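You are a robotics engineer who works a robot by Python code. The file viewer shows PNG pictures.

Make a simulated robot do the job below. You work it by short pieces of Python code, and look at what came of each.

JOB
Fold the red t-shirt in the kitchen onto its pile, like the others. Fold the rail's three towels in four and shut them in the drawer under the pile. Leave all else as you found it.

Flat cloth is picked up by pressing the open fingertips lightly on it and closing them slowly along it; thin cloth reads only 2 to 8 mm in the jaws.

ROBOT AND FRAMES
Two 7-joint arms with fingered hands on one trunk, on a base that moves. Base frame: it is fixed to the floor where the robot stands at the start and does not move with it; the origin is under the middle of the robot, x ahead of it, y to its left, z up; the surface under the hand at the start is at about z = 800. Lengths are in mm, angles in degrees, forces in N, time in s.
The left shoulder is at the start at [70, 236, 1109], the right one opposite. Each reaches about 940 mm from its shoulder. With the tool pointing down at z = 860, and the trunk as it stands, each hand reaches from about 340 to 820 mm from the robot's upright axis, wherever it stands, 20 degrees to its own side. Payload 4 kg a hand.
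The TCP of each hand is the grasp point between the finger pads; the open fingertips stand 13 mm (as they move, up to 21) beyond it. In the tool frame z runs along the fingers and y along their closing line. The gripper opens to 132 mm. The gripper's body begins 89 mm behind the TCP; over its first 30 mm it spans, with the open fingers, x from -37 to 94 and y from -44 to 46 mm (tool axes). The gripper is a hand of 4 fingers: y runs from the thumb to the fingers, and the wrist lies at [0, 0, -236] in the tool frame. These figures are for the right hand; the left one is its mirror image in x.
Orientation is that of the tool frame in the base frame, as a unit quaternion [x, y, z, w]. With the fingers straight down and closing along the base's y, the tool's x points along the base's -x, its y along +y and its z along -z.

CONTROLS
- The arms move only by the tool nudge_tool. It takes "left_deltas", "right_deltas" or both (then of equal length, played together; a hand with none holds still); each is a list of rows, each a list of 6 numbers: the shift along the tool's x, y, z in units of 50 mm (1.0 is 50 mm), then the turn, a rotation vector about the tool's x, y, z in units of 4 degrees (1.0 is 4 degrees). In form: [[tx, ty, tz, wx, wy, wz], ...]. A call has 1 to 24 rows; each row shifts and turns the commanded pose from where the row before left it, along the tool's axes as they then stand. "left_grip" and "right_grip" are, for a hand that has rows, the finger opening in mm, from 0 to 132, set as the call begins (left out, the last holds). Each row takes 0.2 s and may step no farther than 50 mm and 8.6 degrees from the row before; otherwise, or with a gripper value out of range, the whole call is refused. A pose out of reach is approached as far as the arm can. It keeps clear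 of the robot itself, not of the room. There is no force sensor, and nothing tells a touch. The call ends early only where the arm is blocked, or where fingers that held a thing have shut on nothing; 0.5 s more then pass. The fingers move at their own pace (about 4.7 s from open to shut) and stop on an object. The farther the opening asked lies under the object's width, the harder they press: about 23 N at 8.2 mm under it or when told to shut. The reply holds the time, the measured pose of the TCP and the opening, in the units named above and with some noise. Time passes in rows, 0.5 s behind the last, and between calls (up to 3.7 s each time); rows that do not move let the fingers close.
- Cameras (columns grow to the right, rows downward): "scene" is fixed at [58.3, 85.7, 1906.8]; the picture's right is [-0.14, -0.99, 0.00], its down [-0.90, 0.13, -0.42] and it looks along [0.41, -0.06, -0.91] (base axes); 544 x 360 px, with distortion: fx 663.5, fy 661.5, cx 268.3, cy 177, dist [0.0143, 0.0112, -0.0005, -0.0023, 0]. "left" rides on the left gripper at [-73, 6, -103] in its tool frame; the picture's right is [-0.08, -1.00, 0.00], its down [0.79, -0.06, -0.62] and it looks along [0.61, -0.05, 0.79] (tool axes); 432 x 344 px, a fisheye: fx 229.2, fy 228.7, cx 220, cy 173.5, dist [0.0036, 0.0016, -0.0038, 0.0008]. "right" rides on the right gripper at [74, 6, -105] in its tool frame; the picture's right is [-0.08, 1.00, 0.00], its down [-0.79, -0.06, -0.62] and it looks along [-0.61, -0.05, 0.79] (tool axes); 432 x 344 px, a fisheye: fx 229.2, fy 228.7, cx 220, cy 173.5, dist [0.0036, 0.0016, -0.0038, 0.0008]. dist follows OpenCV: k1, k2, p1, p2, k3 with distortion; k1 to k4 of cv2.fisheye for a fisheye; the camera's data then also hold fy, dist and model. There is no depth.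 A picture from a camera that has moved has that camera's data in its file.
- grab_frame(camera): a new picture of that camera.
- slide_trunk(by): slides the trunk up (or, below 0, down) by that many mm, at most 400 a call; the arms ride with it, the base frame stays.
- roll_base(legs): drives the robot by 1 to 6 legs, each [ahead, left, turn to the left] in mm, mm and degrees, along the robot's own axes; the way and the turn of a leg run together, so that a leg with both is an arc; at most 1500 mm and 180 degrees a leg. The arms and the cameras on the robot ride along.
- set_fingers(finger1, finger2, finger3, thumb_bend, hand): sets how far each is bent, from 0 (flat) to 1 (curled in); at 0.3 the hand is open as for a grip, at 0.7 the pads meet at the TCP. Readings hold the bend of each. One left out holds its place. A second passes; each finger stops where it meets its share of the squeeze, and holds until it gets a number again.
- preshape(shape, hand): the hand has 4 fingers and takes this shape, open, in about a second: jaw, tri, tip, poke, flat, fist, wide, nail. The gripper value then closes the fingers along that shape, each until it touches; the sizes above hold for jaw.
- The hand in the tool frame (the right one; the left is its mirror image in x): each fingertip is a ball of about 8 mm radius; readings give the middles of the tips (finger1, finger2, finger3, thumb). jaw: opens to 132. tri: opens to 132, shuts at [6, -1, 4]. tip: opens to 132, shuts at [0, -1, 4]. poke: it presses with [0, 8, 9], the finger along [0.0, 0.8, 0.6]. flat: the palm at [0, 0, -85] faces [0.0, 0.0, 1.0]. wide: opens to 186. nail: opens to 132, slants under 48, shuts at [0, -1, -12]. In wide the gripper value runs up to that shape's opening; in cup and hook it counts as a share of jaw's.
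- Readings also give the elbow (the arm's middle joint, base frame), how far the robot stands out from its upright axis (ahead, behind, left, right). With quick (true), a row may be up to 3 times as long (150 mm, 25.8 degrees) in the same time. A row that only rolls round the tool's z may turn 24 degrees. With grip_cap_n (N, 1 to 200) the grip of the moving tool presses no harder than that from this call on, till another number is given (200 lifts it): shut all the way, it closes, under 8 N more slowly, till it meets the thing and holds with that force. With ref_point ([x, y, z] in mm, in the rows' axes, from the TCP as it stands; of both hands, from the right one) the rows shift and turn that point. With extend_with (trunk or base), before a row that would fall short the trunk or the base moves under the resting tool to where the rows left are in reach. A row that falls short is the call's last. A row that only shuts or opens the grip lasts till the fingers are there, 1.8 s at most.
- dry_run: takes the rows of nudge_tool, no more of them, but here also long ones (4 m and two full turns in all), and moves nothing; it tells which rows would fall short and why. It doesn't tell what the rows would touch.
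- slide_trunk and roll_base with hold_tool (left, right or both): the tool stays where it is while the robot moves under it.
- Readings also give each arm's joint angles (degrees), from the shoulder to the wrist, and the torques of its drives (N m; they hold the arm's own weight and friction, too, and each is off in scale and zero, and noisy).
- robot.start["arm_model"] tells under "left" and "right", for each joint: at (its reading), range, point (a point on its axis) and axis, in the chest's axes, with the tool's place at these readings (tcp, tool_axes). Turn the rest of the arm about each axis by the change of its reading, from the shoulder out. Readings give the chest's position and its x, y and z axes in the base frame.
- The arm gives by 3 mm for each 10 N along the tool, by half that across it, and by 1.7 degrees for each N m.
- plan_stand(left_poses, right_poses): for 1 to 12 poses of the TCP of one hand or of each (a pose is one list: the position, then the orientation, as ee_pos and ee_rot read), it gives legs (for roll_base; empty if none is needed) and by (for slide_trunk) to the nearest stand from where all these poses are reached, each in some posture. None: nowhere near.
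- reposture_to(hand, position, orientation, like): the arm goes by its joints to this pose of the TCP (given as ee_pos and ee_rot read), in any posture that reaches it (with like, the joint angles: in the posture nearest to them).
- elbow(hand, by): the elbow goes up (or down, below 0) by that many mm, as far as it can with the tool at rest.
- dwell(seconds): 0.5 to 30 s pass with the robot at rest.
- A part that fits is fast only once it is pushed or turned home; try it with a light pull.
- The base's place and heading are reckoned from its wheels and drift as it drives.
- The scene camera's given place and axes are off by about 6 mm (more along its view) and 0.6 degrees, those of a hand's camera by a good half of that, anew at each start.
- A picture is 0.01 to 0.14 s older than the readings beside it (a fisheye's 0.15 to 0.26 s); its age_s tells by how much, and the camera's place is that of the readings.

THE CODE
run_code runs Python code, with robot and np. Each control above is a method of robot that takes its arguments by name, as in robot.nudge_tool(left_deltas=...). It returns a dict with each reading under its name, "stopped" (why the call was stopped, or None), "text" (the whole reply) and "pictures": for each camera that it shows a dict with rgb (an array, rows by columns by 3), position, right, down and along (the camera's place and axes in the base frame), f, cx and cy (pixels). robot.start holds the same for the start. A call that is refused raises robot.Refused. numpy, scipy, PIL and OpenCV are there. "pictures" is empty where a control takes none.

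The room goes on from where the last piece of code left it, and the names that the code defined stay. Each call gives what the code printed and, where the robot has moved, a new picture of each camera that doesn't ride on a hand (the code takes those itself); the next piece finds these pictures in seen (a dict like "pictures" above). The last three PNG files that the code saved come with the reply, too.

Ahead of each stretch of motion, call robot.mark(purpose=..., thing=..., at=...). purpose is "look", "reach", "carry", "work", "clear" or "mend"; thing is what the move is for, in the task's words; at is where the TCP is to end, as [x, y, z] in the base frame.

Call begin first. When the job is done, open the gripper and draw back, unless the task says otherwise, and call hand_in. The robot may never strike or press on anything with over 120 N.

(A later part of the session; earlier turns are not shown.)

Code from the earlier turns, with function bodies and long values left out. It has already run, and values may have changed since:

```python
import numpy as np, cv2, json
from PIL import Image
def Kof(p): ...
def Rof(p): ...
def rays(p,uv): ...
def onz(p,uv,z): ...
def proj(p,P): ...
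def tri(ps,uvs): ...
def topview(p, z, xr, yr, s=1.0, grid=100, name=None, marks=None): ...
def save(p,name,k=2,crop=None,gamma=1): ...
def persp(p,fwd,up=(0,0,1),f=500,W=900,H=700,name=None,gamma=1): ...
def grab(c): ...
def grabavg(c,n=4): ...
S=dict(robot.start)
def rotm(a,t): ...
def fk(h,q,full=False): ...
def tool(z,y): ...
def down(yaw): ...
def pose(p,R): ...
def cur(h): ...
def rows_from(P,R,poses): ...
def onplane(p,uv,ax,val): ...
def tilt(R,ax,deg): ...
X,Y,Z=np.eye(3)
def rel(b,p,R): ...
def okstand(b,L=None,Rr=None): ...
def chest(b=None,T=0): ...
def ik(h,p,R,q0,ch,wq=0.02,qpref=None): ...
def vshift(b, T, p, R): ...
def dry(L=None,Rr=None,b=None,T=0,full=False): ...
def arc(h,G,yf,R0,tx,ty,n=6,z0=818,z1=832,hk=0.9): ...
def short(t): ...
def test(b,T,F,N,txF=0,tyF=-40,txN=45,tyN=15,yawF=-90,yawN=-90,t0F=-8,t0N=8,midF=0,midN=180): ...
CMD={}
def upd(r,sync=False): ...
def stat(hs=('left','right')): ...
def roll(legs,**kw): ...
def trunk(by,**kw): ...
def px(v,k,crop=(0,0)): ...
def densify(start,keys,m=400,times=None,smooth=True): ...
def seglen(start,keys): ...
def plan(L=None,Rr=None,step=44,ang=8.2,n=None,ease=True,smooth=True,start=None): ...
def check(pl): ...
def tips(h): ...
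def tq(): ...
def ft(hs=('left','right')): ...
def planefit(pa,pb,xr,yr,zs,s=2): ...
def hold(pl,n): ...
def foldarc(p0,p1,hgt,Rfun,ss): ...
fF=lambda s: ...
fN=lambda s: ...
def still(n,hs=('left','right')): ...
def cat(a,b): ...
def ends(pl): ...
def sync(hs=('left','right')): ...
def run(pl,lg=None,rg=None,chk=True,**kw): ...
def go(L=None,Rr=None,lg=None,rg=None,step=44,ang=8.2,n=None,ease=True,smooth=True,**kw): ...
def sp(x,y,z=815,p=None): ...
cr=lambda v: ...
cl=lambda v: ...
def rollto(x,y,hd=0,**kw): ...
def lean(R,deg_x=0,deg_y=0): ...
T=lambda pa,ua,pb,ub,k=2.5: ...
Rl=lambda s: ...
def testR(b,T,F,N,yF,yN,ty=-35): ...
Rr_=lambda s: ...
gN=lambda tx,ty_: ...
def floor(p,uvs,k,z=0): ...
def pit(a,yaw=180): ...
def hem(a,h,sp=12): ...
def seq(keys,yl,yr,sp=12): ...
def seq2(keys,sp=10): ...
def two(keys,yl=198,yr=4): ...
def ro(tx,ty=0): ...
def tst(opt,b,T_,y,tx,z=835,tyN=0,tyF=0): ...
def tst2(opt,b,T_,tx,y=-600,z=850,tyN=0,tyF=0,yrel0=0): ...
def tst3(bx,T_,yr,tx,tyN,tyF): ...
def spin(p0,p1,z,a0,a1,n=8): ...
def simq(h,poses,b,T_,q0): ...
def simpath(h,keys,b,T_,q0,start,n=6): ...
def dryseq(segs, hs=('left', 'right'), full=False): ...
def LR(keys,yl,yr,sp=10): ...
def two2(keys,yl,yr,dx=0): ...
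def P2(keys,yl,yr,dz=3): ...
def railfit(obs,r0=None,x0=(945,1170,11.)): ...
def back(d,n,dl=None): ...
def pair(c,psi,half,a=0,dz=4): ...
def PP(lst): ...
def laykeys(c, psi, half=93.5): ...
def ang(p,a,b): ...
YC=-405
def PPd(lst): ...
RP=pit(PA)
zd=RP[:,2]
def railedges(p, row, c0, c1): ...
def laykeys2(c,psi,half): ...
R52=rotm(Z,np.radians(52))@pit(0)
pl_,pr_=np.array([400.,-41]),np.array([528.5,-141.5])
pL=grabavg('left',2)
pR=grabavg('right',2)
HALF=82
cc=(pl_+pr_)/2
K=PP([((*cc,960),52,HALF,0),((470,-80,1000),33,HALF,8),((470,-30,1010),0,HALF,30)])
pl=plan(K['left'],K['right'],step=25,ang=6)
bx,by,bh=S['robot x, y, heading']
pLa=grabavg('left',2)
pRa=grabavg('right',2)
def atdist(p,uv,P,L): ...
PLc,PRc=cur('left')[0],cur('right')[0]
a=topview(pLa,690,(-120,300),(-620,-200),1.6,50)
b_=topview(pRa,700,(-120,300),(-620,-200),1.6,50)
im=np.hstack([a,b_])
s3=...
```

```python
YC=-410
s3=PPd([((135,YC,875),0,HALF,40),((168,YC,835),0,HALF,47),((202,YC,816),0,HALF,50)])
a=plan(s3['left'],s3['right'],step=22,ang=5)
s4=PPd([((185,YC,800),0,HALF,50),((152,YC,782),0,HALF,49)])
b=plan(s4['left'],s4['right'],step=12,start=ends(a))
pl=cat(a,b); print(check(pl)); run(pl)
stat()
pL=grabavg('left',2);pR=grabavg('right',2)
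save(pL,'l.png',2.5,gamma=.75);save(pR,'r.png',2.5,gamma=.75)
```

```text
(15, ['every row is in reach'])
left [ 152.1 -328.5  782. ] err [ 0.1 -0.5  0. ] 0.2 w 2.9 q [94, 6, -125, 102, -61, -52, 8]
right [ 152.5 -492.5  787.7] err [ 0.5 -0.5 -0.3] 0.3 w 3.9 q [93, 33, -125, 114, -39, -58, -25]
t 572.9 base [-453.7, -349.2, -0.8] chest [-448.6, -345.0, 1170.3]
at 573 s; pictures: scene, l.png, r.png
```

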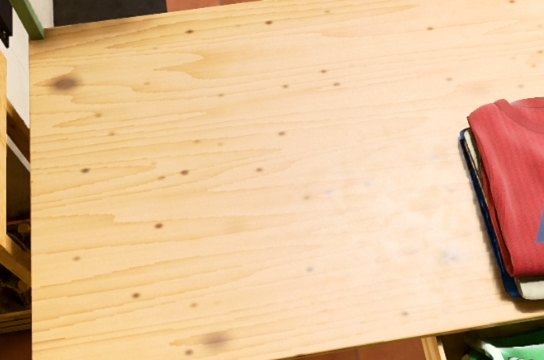

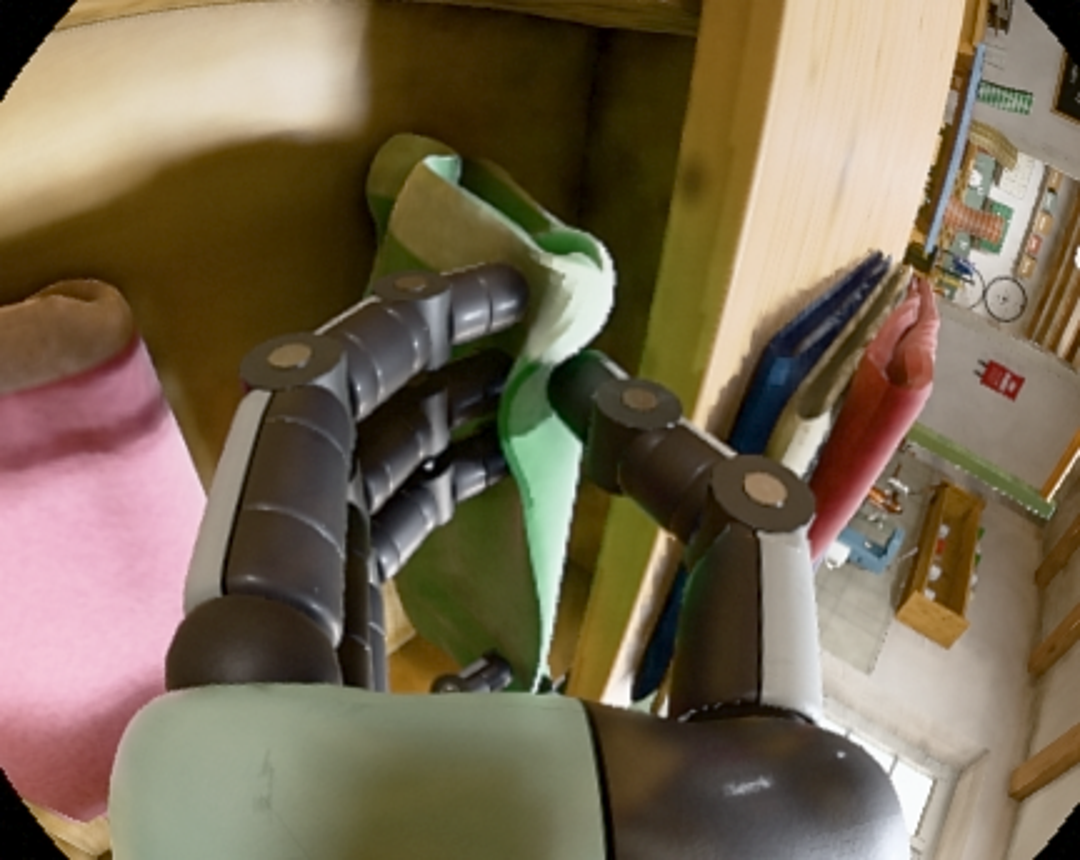

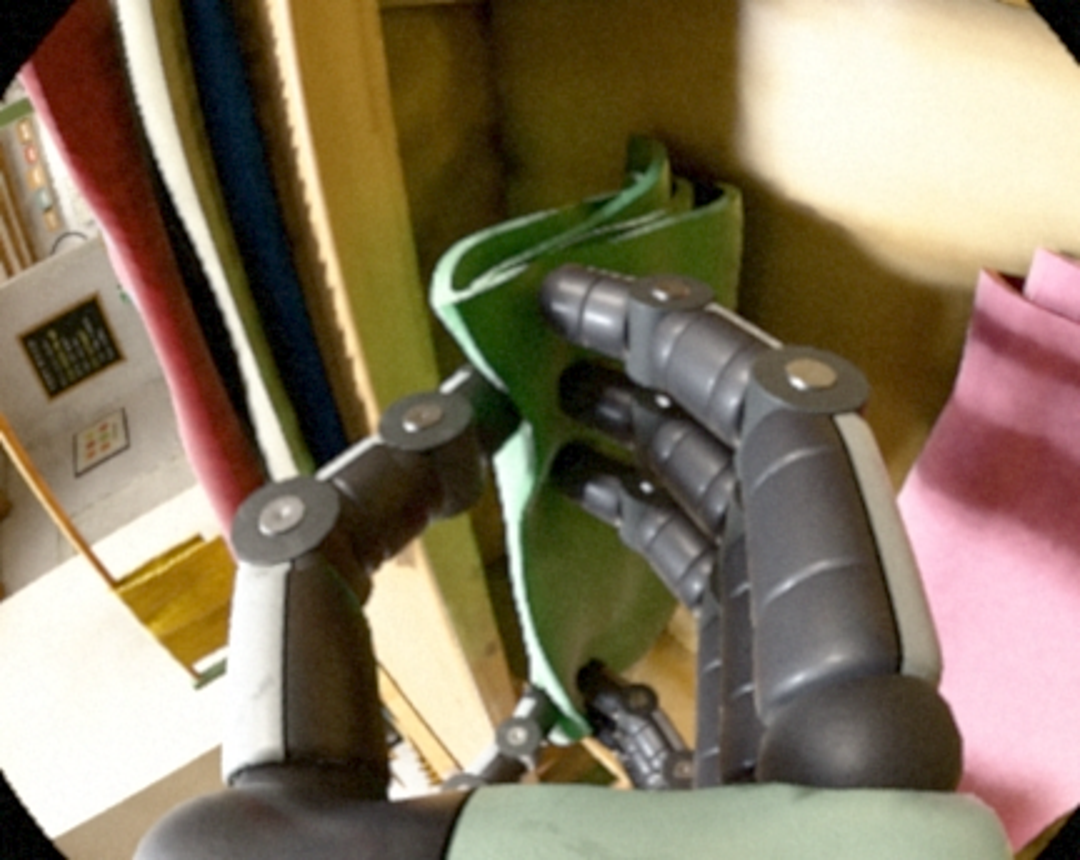

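```python
s5=PPd([((133,YC,755),0,HALF,45),((122,YC,728),0,HALF,41),((116,YC,714),0,HALF,39)])
go(s5['left'],s5['right'],step=12)
stat(); ft()
pL=grabavg('left',2);pR=grabavg('right',2)
save(pL,'l.png',2.5,gamma=.7);save(pR,'r.png',2.5,gamma=.7)
```

```text
left [ 116.  -329.1  713.8] err [-0.  -1.1 -0.2] 0.1 w 3.1 q [89, 5, -127, 99, -55, -45, 3]
right [ 116.6 -493.3  719.4] err [ 0.6 -1.3 -0.6] 0.1 w 3.9 q [88, 31, -126, 110, -40, -51, -24]
t 575.6 base [-453.7, -349.2, -0.8] chest [-448.8, -345.0, 1170.4]
left tips z [701.3, 701.2, 702.8, 717.7] bend [0.68, 0.67, 0.68, 0.7] rel z [6.7, 6.3, 4.9, 4.0]
right tips z [710.6, 708.4, 712.1, 725.2] bend [0.7, 0.69, 0.71, 0.67] rel z [5.4, 6.2, 4.9, 3.3]
at 576 s; pictures: scene, l.png, r.png
```

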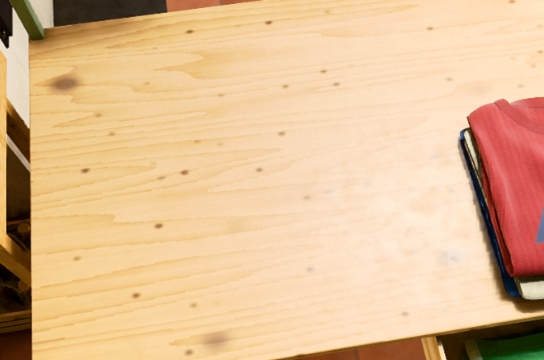

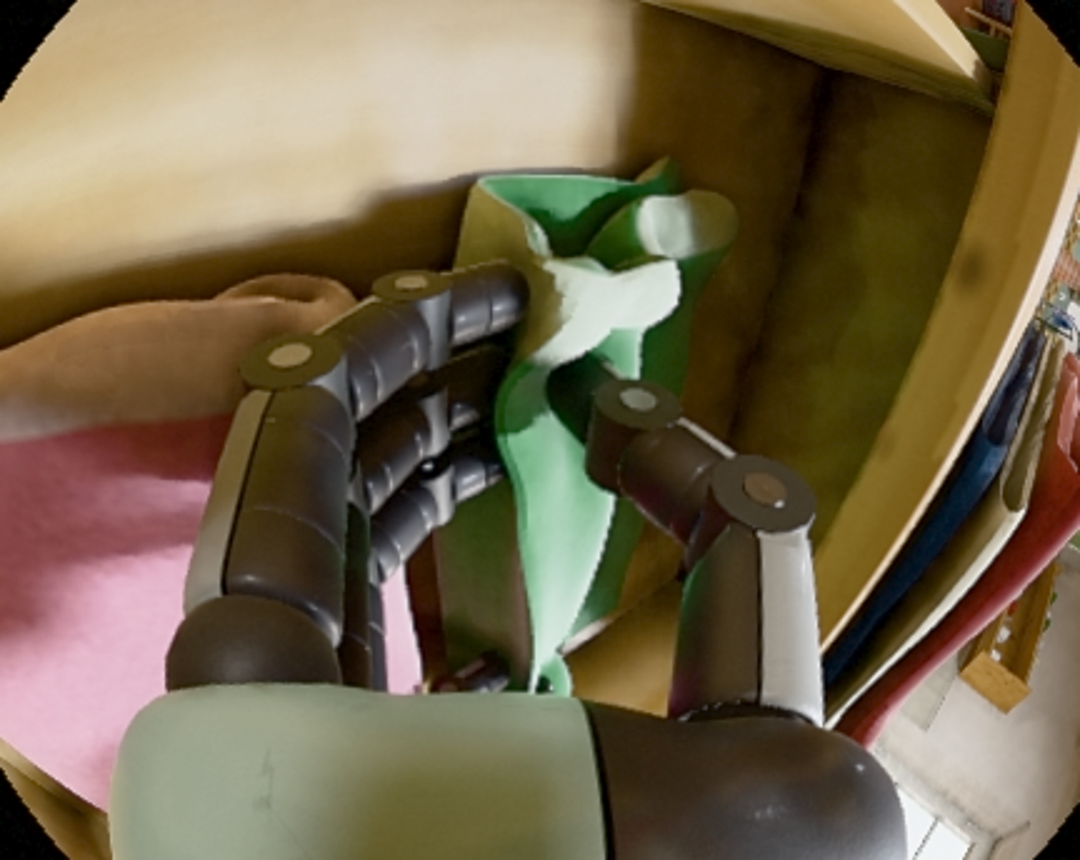

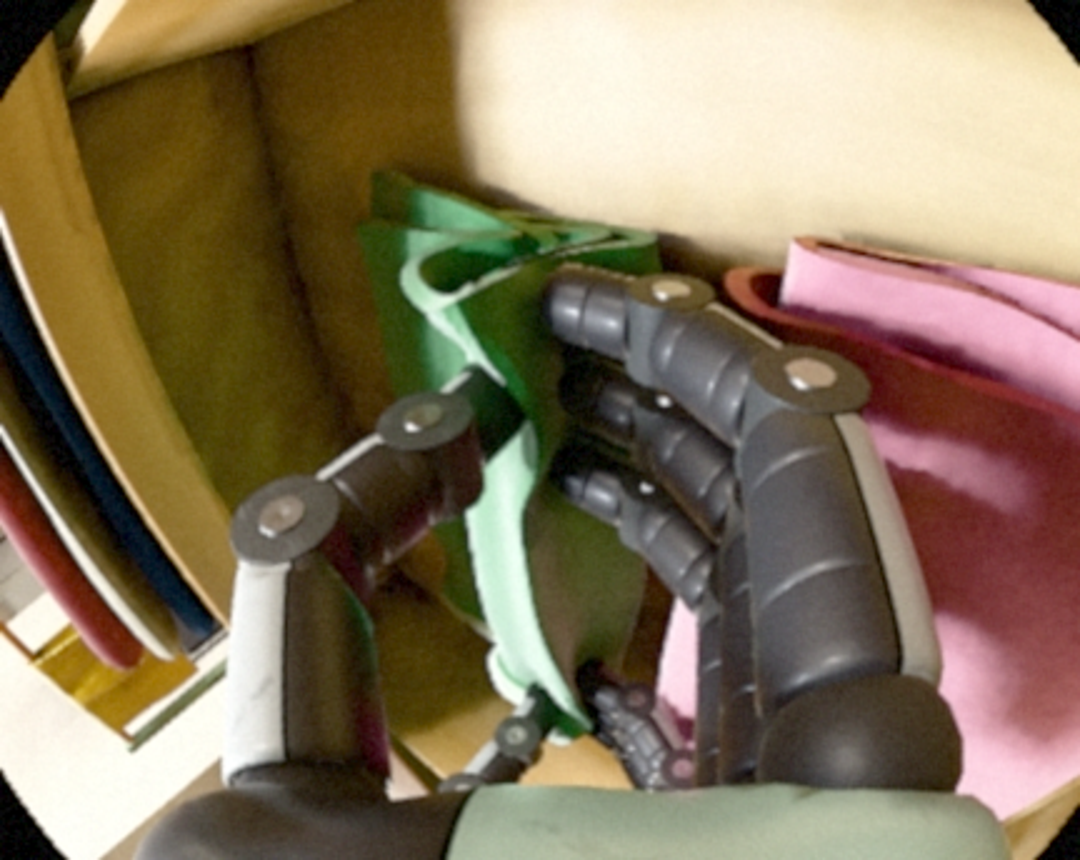

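```python
robot.mark(purpose='clear',thing='green towel',at=[60,-410,900])
K1=PPd([((113,YC,720),0,HALF,38)])
a=plan(K1['left'],K1['right'],n=5)
K=PPd([((95,YC,738),0,HALF+1,35),((72,YC,800),0,HALF+6,24),((70,YC,900),0,HALF+14,14)])
pl=cat(a,plan(K['left'],K['right'],step=28,ang=7,start=ends(a))); print(check(pl)); run(pl,lg=24,rg=24)
stat()
pL=grabavg('left',3);pR=grabavg('right',3)
save(pL,'l.png',2.5,gamma=.7);save(pR,'r.png',2.5,gamma=.7)
a=topview(pL,688,(-120,320),(-620,-200),1.7,50);b_=topview(pR,698,(-120,320),(-620,-200),1.7,50)
im=np.hstack([a,b_]); Image.fromarray((255*(im/255.)**.65).astype(np.uint8)).save('t.png')
```

```text
(13, ['every row is in reach'])
left [  69.6 -314.7  900.6] err [-0.4 -0.7  0.6] 0.1 w 22.9 q [113, 15, -111, 108, -69, 2, 3]
right [  71.2 -507.1  905.9] err [ 1.2 -1.1 -0.1] 0.3 w 25.2 q [114, 36, -112, 117, -72, -1, -11]
t 579.1 base [-453.7, -349.2, -0.8] chest [-448.9, -344.8, 1170.1]
at 579 s; pictures: scene, l.png, r.png, t.png
```

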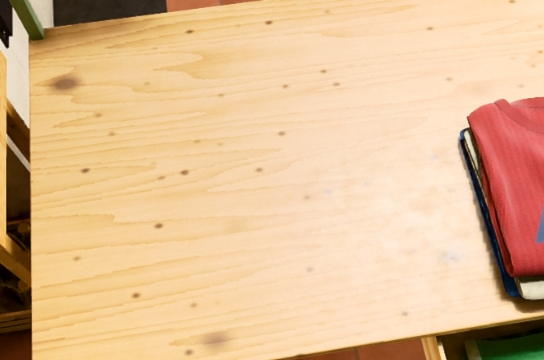

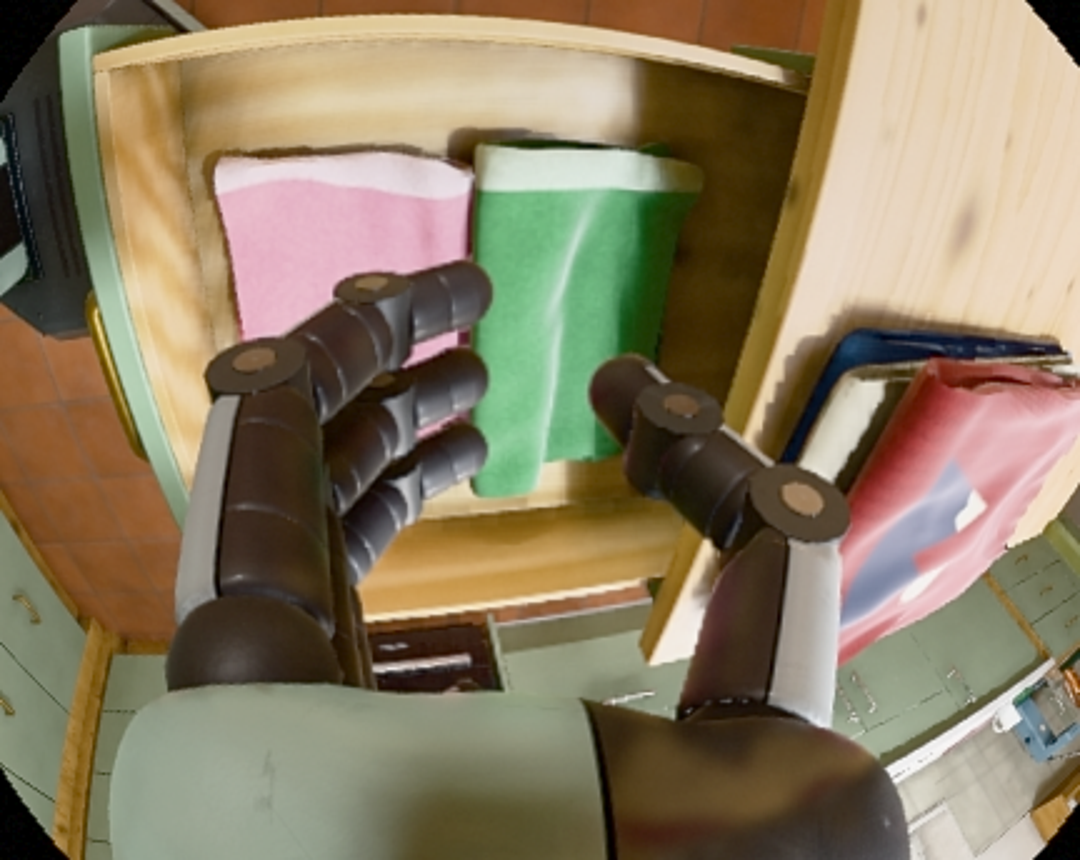

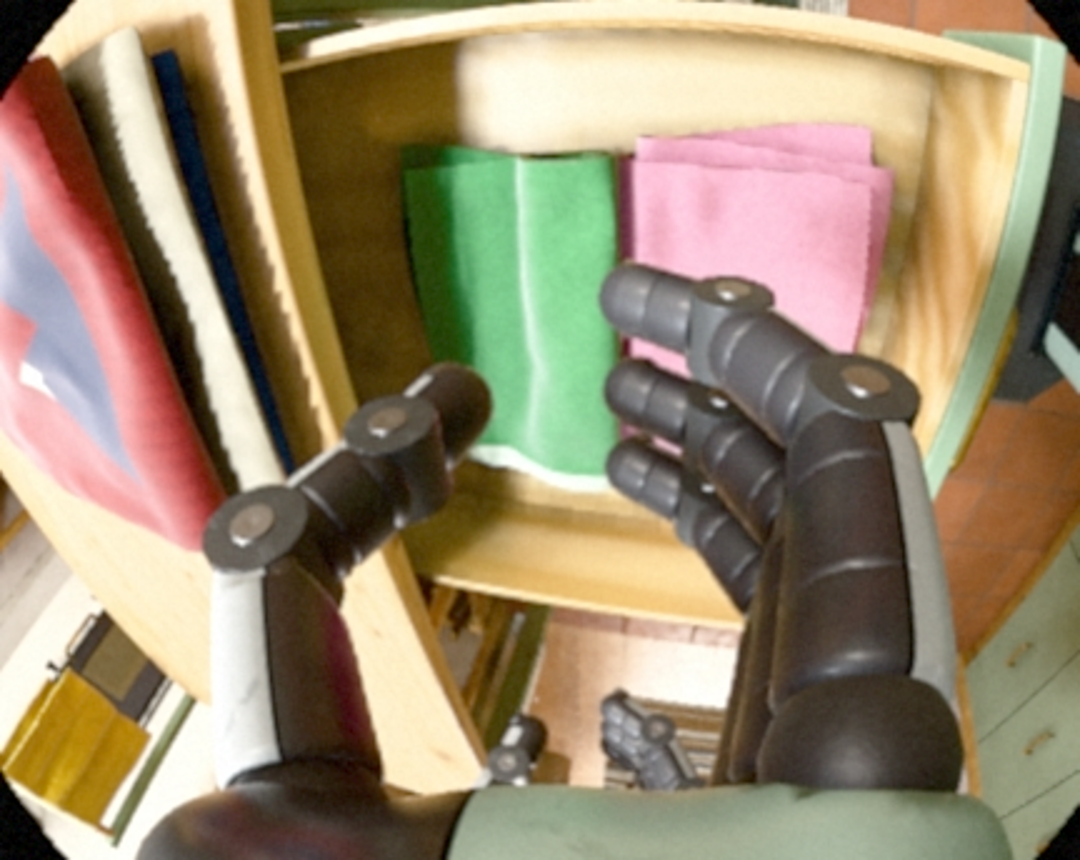

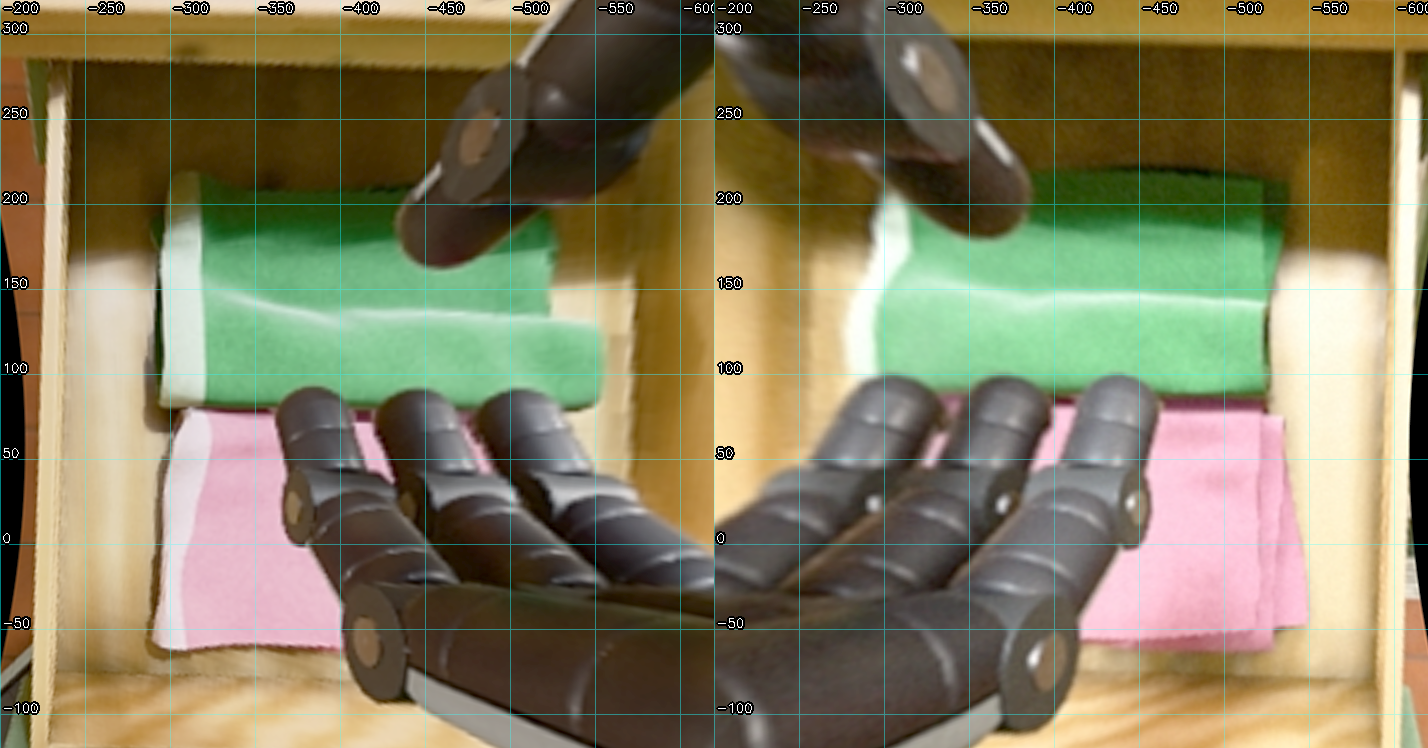

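```python
print('crest R end',T(pL,(540,488),pR,(519,156)),'fold R end',T(pL,(480,492),pR,(610,157)),'crest mid',T(pL,(552,325),pR,(537,375)))
print('green far R',T(pL,(620,452),pR,(405,172)),'fold L',T(pL,(480,148),pR,(606,490)),'pink nearL',T(pL,(218,160),pR,(0,0)) if 0 else '')
save(pL,'l.png',7,(170,40,300,210),.6);save(pR,'r.png',7,(145,40,275,210),.6)
```

```text
crest R end (array([ 130.5, -528.3,  712.1]), [4.6, 4.6]) fold R end (array([  84.9, -526.1,  710.5]), [2.6, 2.6]) crest mid (array([ 129.8, -394. ,  717.5]), [6.7, 6.7])
green far R (array([ 203. , -521.1,  694.4]), [9.9, 9.9]) fold L (array([  88.5, -293.1,  709.2]), [8.3, 8.3]) pink nearL
at 579 s; pictures: l.png, r.png
```

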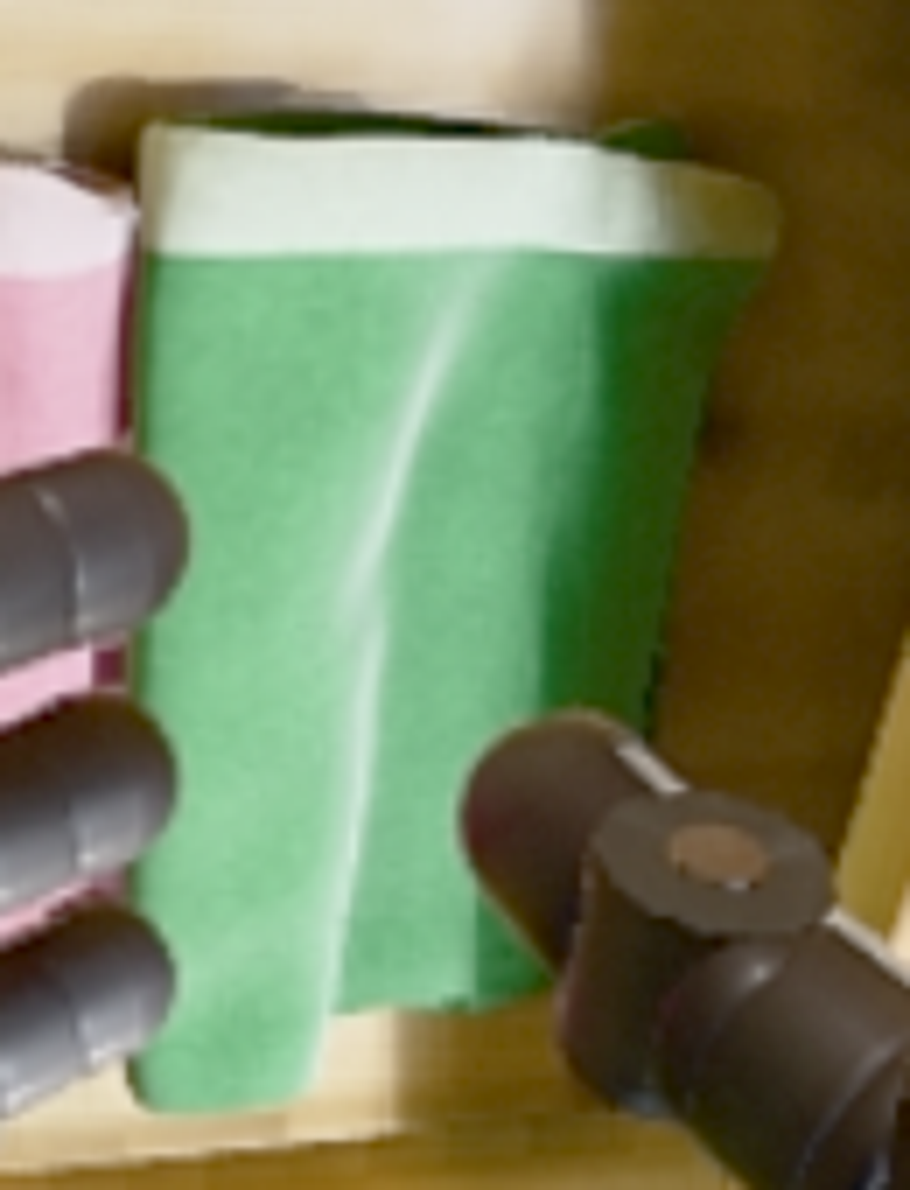

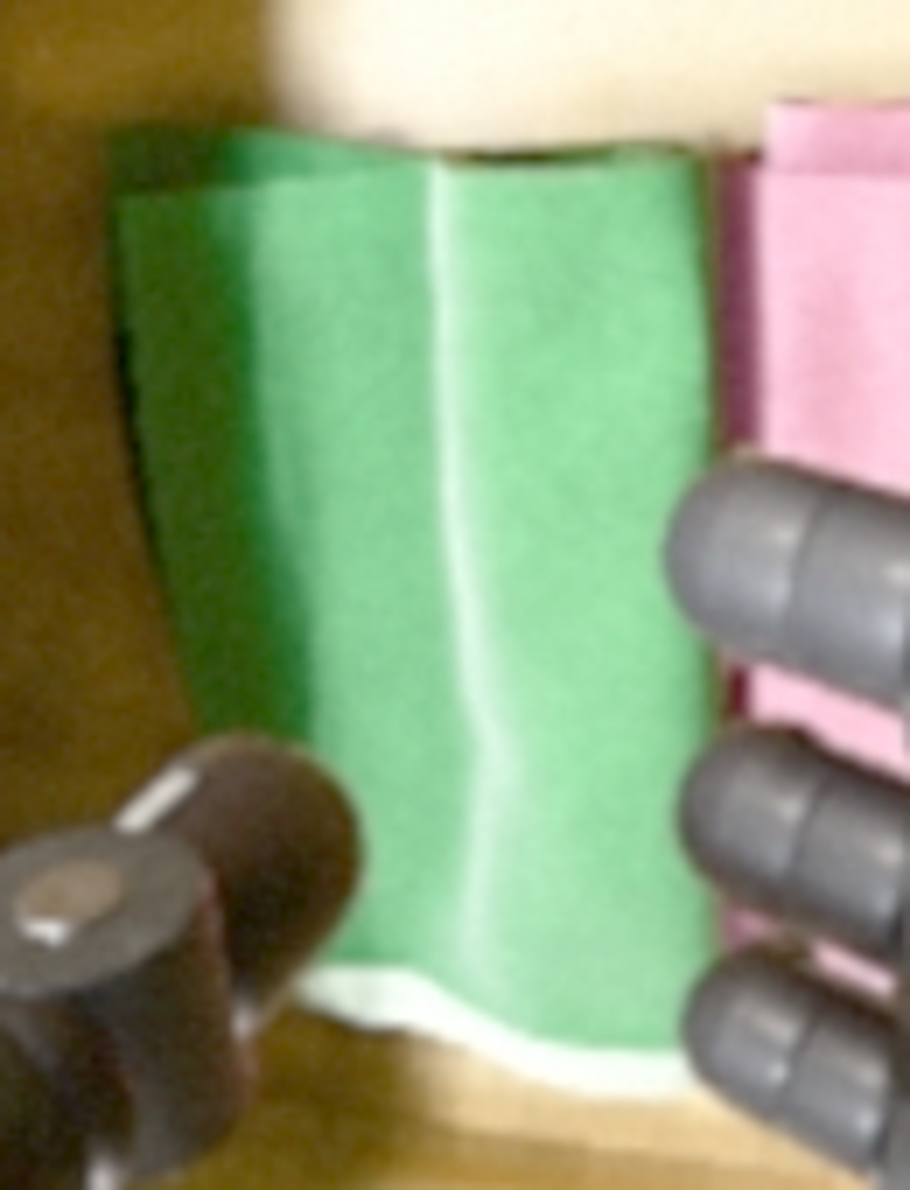

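```python
B=(165,85); YT=206
K=P2([(790,1265,42),(892,1212,52),(940,1172,52),(888,1290,42),(820,1355,35),(735,1360,35)],YT+93,YT-93,4)
print(dryseq([((*B,0),301,K)]))
robot.mark(purpose='reach',thing='yellow towel',at=[800,YT,1270])
trunk(240)
bx,by,bh=S['robot x, y, heading']
off=np.array([bx-B[0],by-B[1],0])
go([(np.array((790,YT+96,1265))+off,pit(42))],[(np.array((790,YT-96,1269))+off,pit(42))],lg=52,rg=52)
Rm=rotm(Z,np.radians(-bh)); d1=Rm@np.array([-150-bx,B[1]-by,0])
roll([[float(d1[0]),float(d1[1]),-bh],[B[0]+150,0,0]])
stat()
pL3=grabavg('left',3);pR3=grabavg('right',3)
save(pL3,'l.png',2.5);save(pR3,'r.png',2.5)
```

```text
['every row is in reach']
left [ 792.   296.3 1264.6] err [0. 0. 0.] 0.0 w 51.0 q [127, 46, -117, 121, -65, -19, -18]
right [ 793.9  103.7 1267.9] err [0. 0. 0.] 0.0 w 51.7 q [123, 6, -109, 100, -71, -12, 4]
t 590.4 base [170.2, 79.1, -0.5] chest [174.6, 82.2, 1410.1]
at 590 s; pictures: scene, l.png, r.png
```

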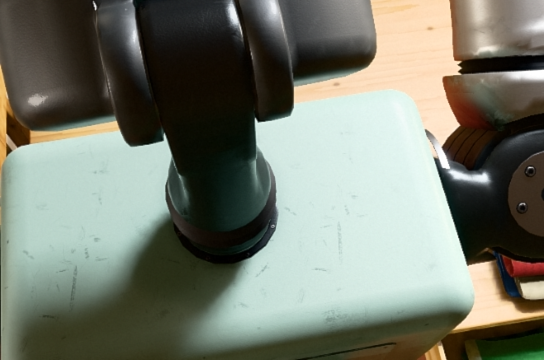

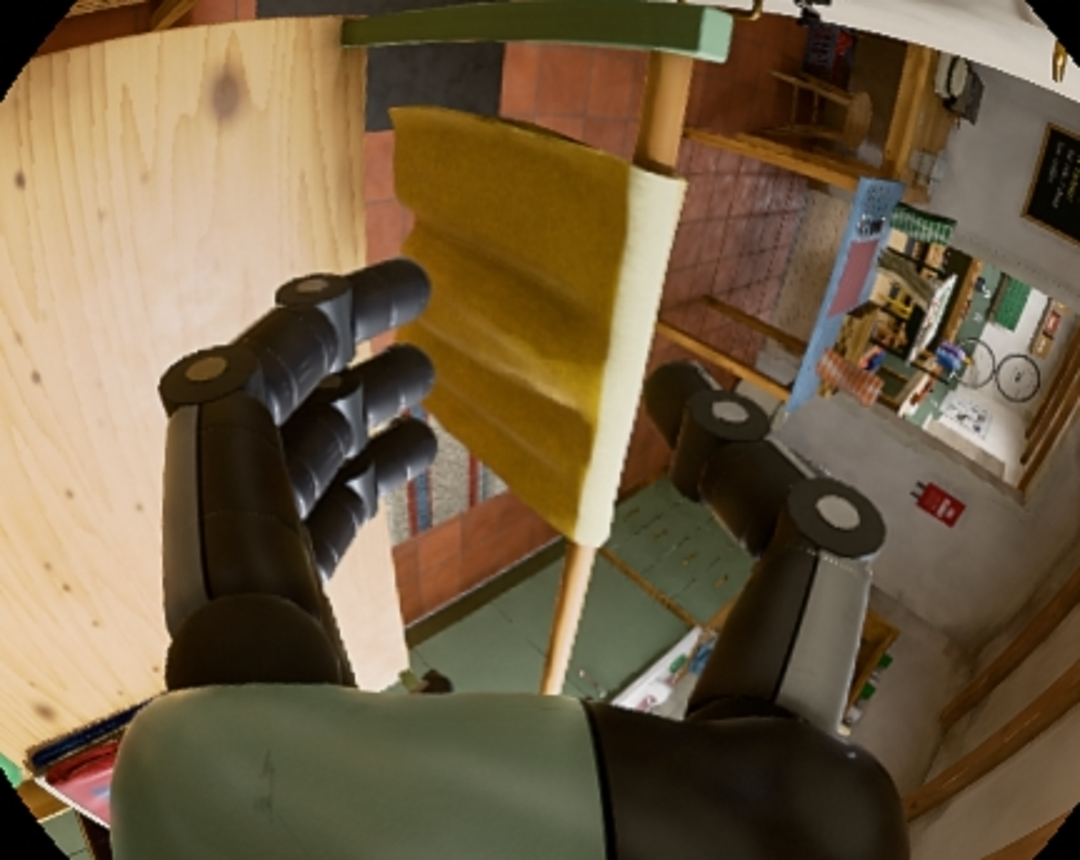

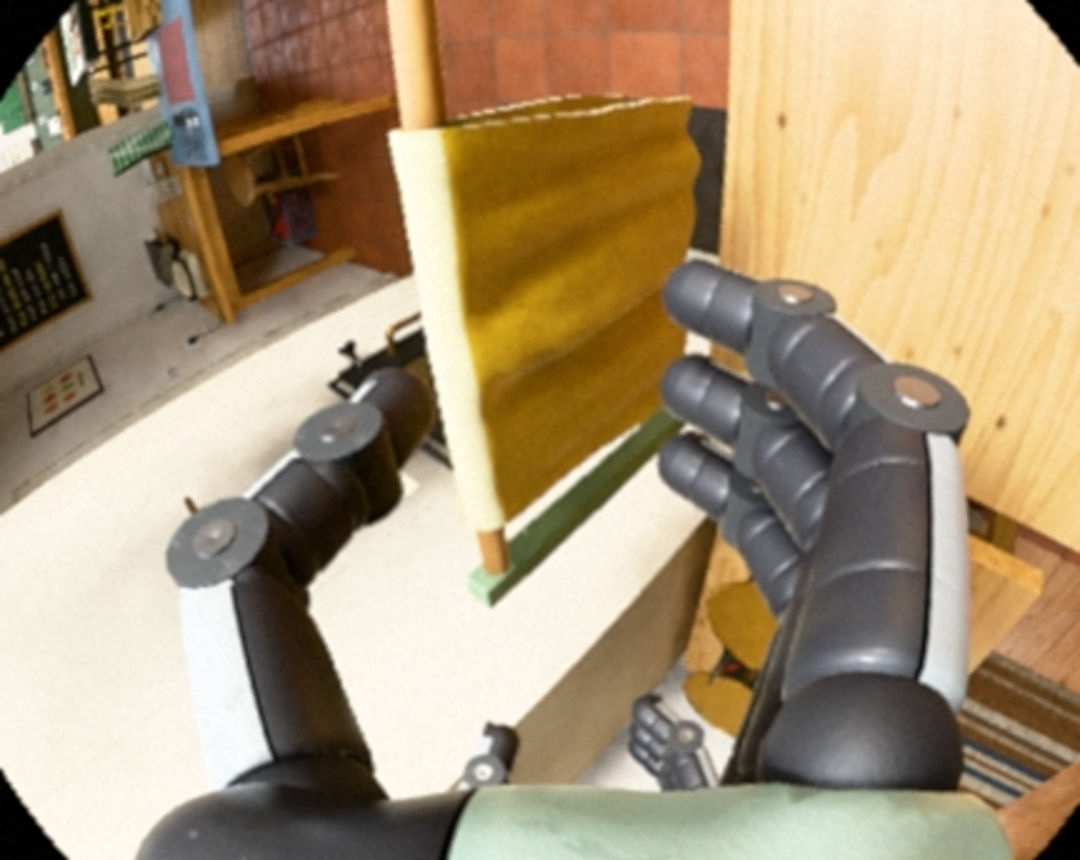

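```python
print('L',railfit([(pL3,(643,110),(686,110))],11),'R',railfit([(pR3,(395,80),(441,80))],11))
eL=onplane(pL3,[px((657,173),2.5)],0,945)[0]; eR=onplane(pR3,[px((420,130),2.5)],0,941)[0]; print(eL,eR)
CL=np.array([950,eL[1]-36,1166.]);CR=np.array([950,eR[1]+37,1171.])
go([(CL-75*zd,RP)],[(CR-75*zd,RP)],lg=46,rg=46,step=35)
stat()
pL4=grabavg('left',3);pR4=grabavg('right',3)
save(pL4,'l.png',2.5);save(pR4,'r.png',2.5)
```

```text
L (array([ 970.1, 1150.2,   11. ]), array([ 0., -0.,  0.])) R (array([ 960.3, 1167. ,   11. ]), array([-0., -0.,  0.]))
[ 945.  316. 1170.] [ 941.   57. 1184.]
left [ 890.6  277.9 1212.9] err [-0.3 -2.1  0.7] 0.2 w 46.0 q [114, 40, -121, 106, -47, -33, -30]
right [ 890.4   92.9 1217.8] err [-0.5 -1.1  0.6] 0.3 w 46.5 q [114, 4, -118, 89, -59, -28, -6]
t 592.4 base [170.1, 79.1, -0.5] chest [174.2, 81.9, 1409.6]
at 592 s; pictures: scene, l.png, r.png
```

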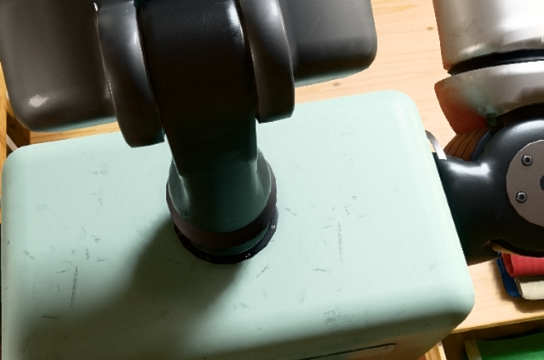

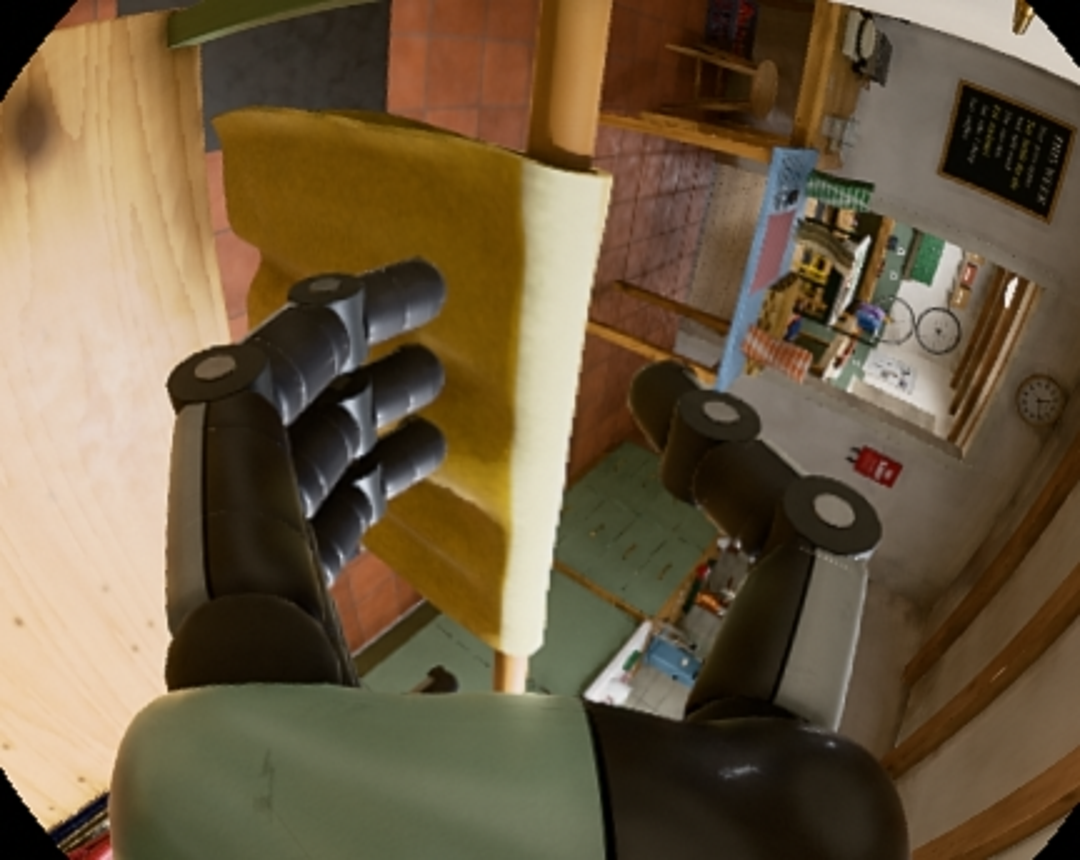

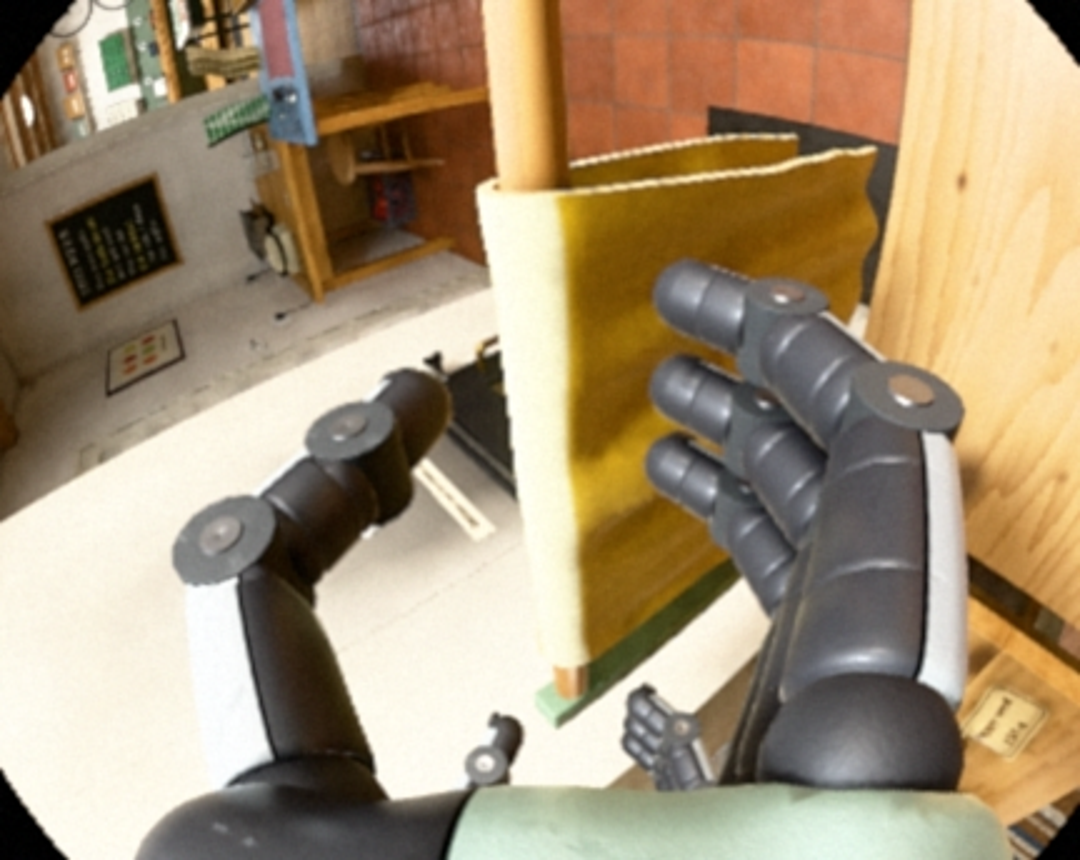

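```python
def railtool(h,p,rows_guess):
    out=[]
    for row,c0,c1 in rows_guess:
        e=railedges(p,row,c0,c1); e=railedges(p,row,e[0][0],e[1][0])
        v,_=railfit([(p,*e)],11); P,R=cur(h); out.append((R.T@(np.array([v[0],P[1],v[1]])-P))[1:]); print(h,np.round([e[0][0],e[1][0]],1),v,out[-1].round(1))
    return np.mean(out,0)
tL=railtool('left',pL4,[(60,536,606),(90,533,603),(135,529,598)])
tR=railtool('right',pR4,[(40,485,560),(90,491,564),(140,495,567)])
print('front R',T(pR3,(689,98),pR4,(875,149)),'rear R',T(pR3,(622,97),pR4,(797,136)))
print('edges',onplane(pL4,[px((565,169),2.5)],0,948),onplane(pR4,[px((530,192),2.5)],0,943))
```

```text
left [534.3 604.6] [ 962.8 1158.2   11. ] [-1.3 90.6]
left [532.5 600.2] [ 966.4 1155.5   11. ] [-1.4 95.1]
left [528.3 595.9] [ 962.9 1158.    11. ] [-1.2 90.8]
right [484.5 561.1] [ 949.4 1173.2   11. ] [-1.1 74. ]
right [489.3 563.3] [ 951.8 1172.    11. ] [-1.6 76.6]
right [493.5 566.3] [ 950.6 1173.3   11. ] [-1.9 74.8]
front R (array([929.1,  64.5, 959.7]), [0.5, 0.5]) rear R (array([ 956. ,   61.1, 1004. ]), [1.5, 1.5])
edges [[ 948.  315. 1171.]] [[ 943.   59. 1180.]]
at 592 s; pictures: none, as the robot has not moved
```

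```python
PL=CMD['left'][0]+RP@np.array([0,-2.7,72.]);PR=CMD['right'][0]+RP@np.array([0,-1.3,63.])+[0,2,0]
go([(PL,RP)],[(PR,RP)],step=20,lg=42,rg=42)
run(still(8),lg=0,rg=0,grip_cap_n=5)
stat(); print(S['left_fingertips'],S['right_fingertips'])
pL=grabavg('left',2);pR=grabavg('right',2)
save(pL,'l.png',2.5);save(pR,'r.png',2.5)
```

```text
left [ 947.1  278.5 1170.2] err [-2.2 -1.5  0.2] 0.2 w 23.9 q [107, 34, -122, 92, -38, -31, -38]
right [ 939.1   94.9 1179.3] err [-2.2 -1.1 -0.1] 0.2 w 19.5 q [108, 0, -123, 76, -50, -26, -14]
t 598.0 base [170.1, 79.1, -0.5] chest [173.1, 82.1, 1410.7]
[[-22.3, 19.0, 5.6], [0.5, 20.0, 6.5], [23.0, 20.9, 6.1], [-0.3, -23.0, 3.6]] [[22.1, 19.2, 6.1], [-0.2, 18.0, 6.0], [-22.8, 18.4, 5.0], [-0.6, -23.2, 3.5]]
at 598 s; pictures: scene, l.png, r.png
```

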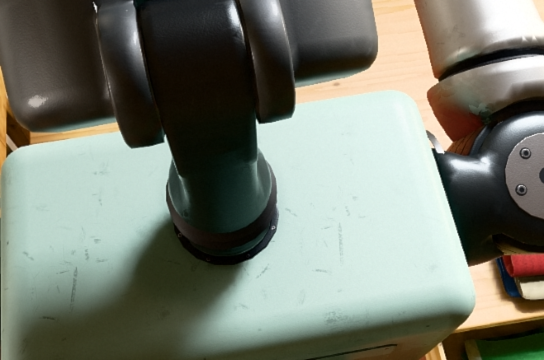

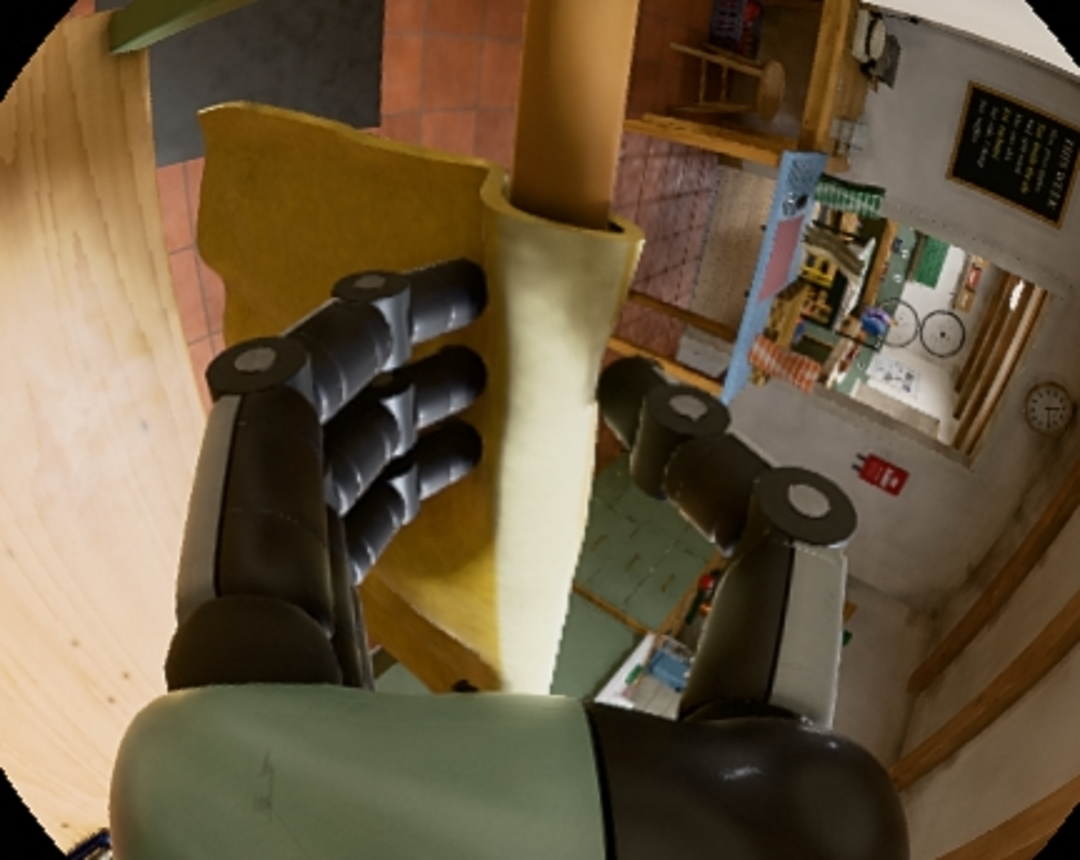

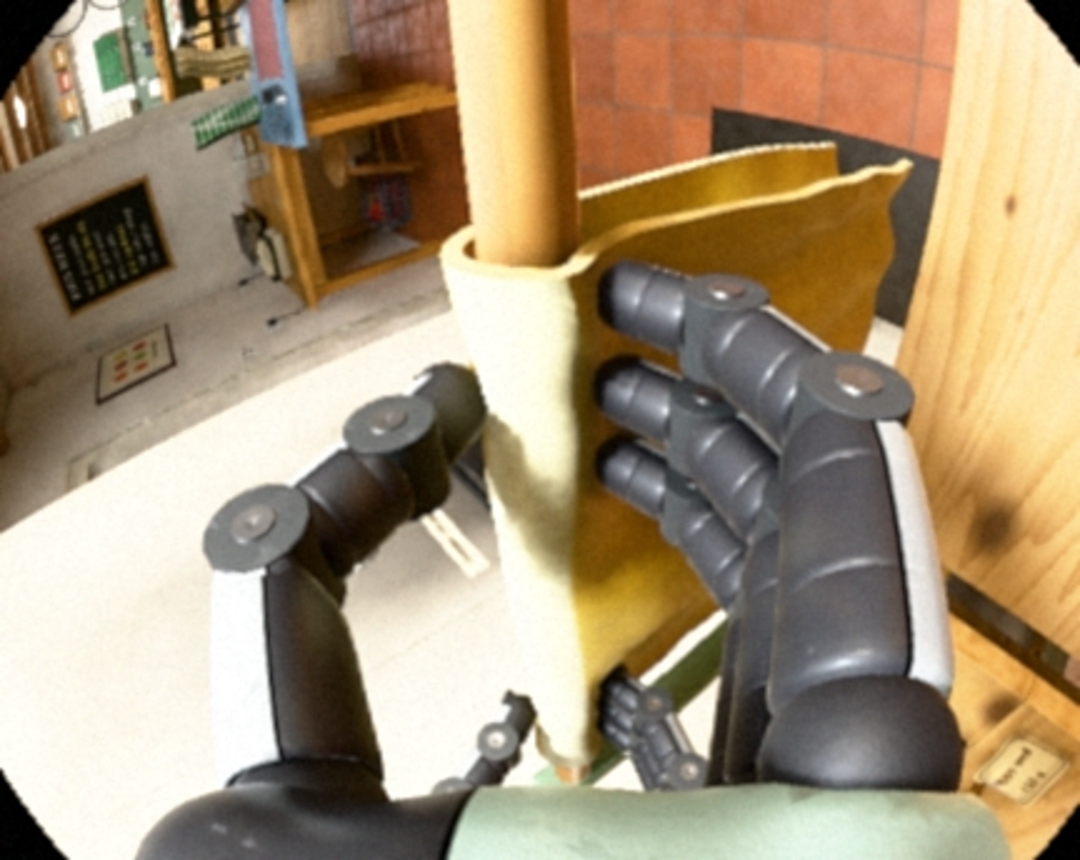

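```python
robot.mark(purpose='carry',thing='yellow towel',at=[735,187,1360])
a=plan([(CMD['left'][0]-zd*10,RP)],[(CMD['right'][0]-zd*8,RP)],n=9,ease=False)
b=plan([(CMD['left'][0]-zd*16,RP)],[(CMD['right'][0]-zd*13.5,RP)],n=10,ease=False,start=ends(a))
run(hold(cat(a,b),4))
stat(); print(S['left_fingertips'],S['right_fingertips'])
pL=grabavg('left',2);pR=grabavg('right',2)
save(pL,'l.png',2.5);save(pR,'r.png',2.5)
```

```text
left [ 935.2  278.5 1180.7] err [-1.5 -1.5  0.9] 0.1 w 12.2 q [108, 36, -121, 95, -40, -32, -37]
right [ 929.6   94.7 1188.1] err [-1.1 -1.3  0.4] 0.2 w 8.6 q [109, 1, -122, 79, -52, -26, -12]
t 603.0 base [170.1, 79.1, -0.5] chest [173.4, 82.0, 1410.7]
[[-23.1, 10.4, 5.7], [-0.3, 11.6, 5.3], [22.6, 13.5, 4.6], [0.1, -12.6, 2.7]] [[23.0, 9.3, 4.0], [0.4, 9.1, 4.9], [-23.1, 7.3, 5.2], [0.1, -14.1, 1.8]]
at 603 s; pictures: scene, l.png, r.png
```

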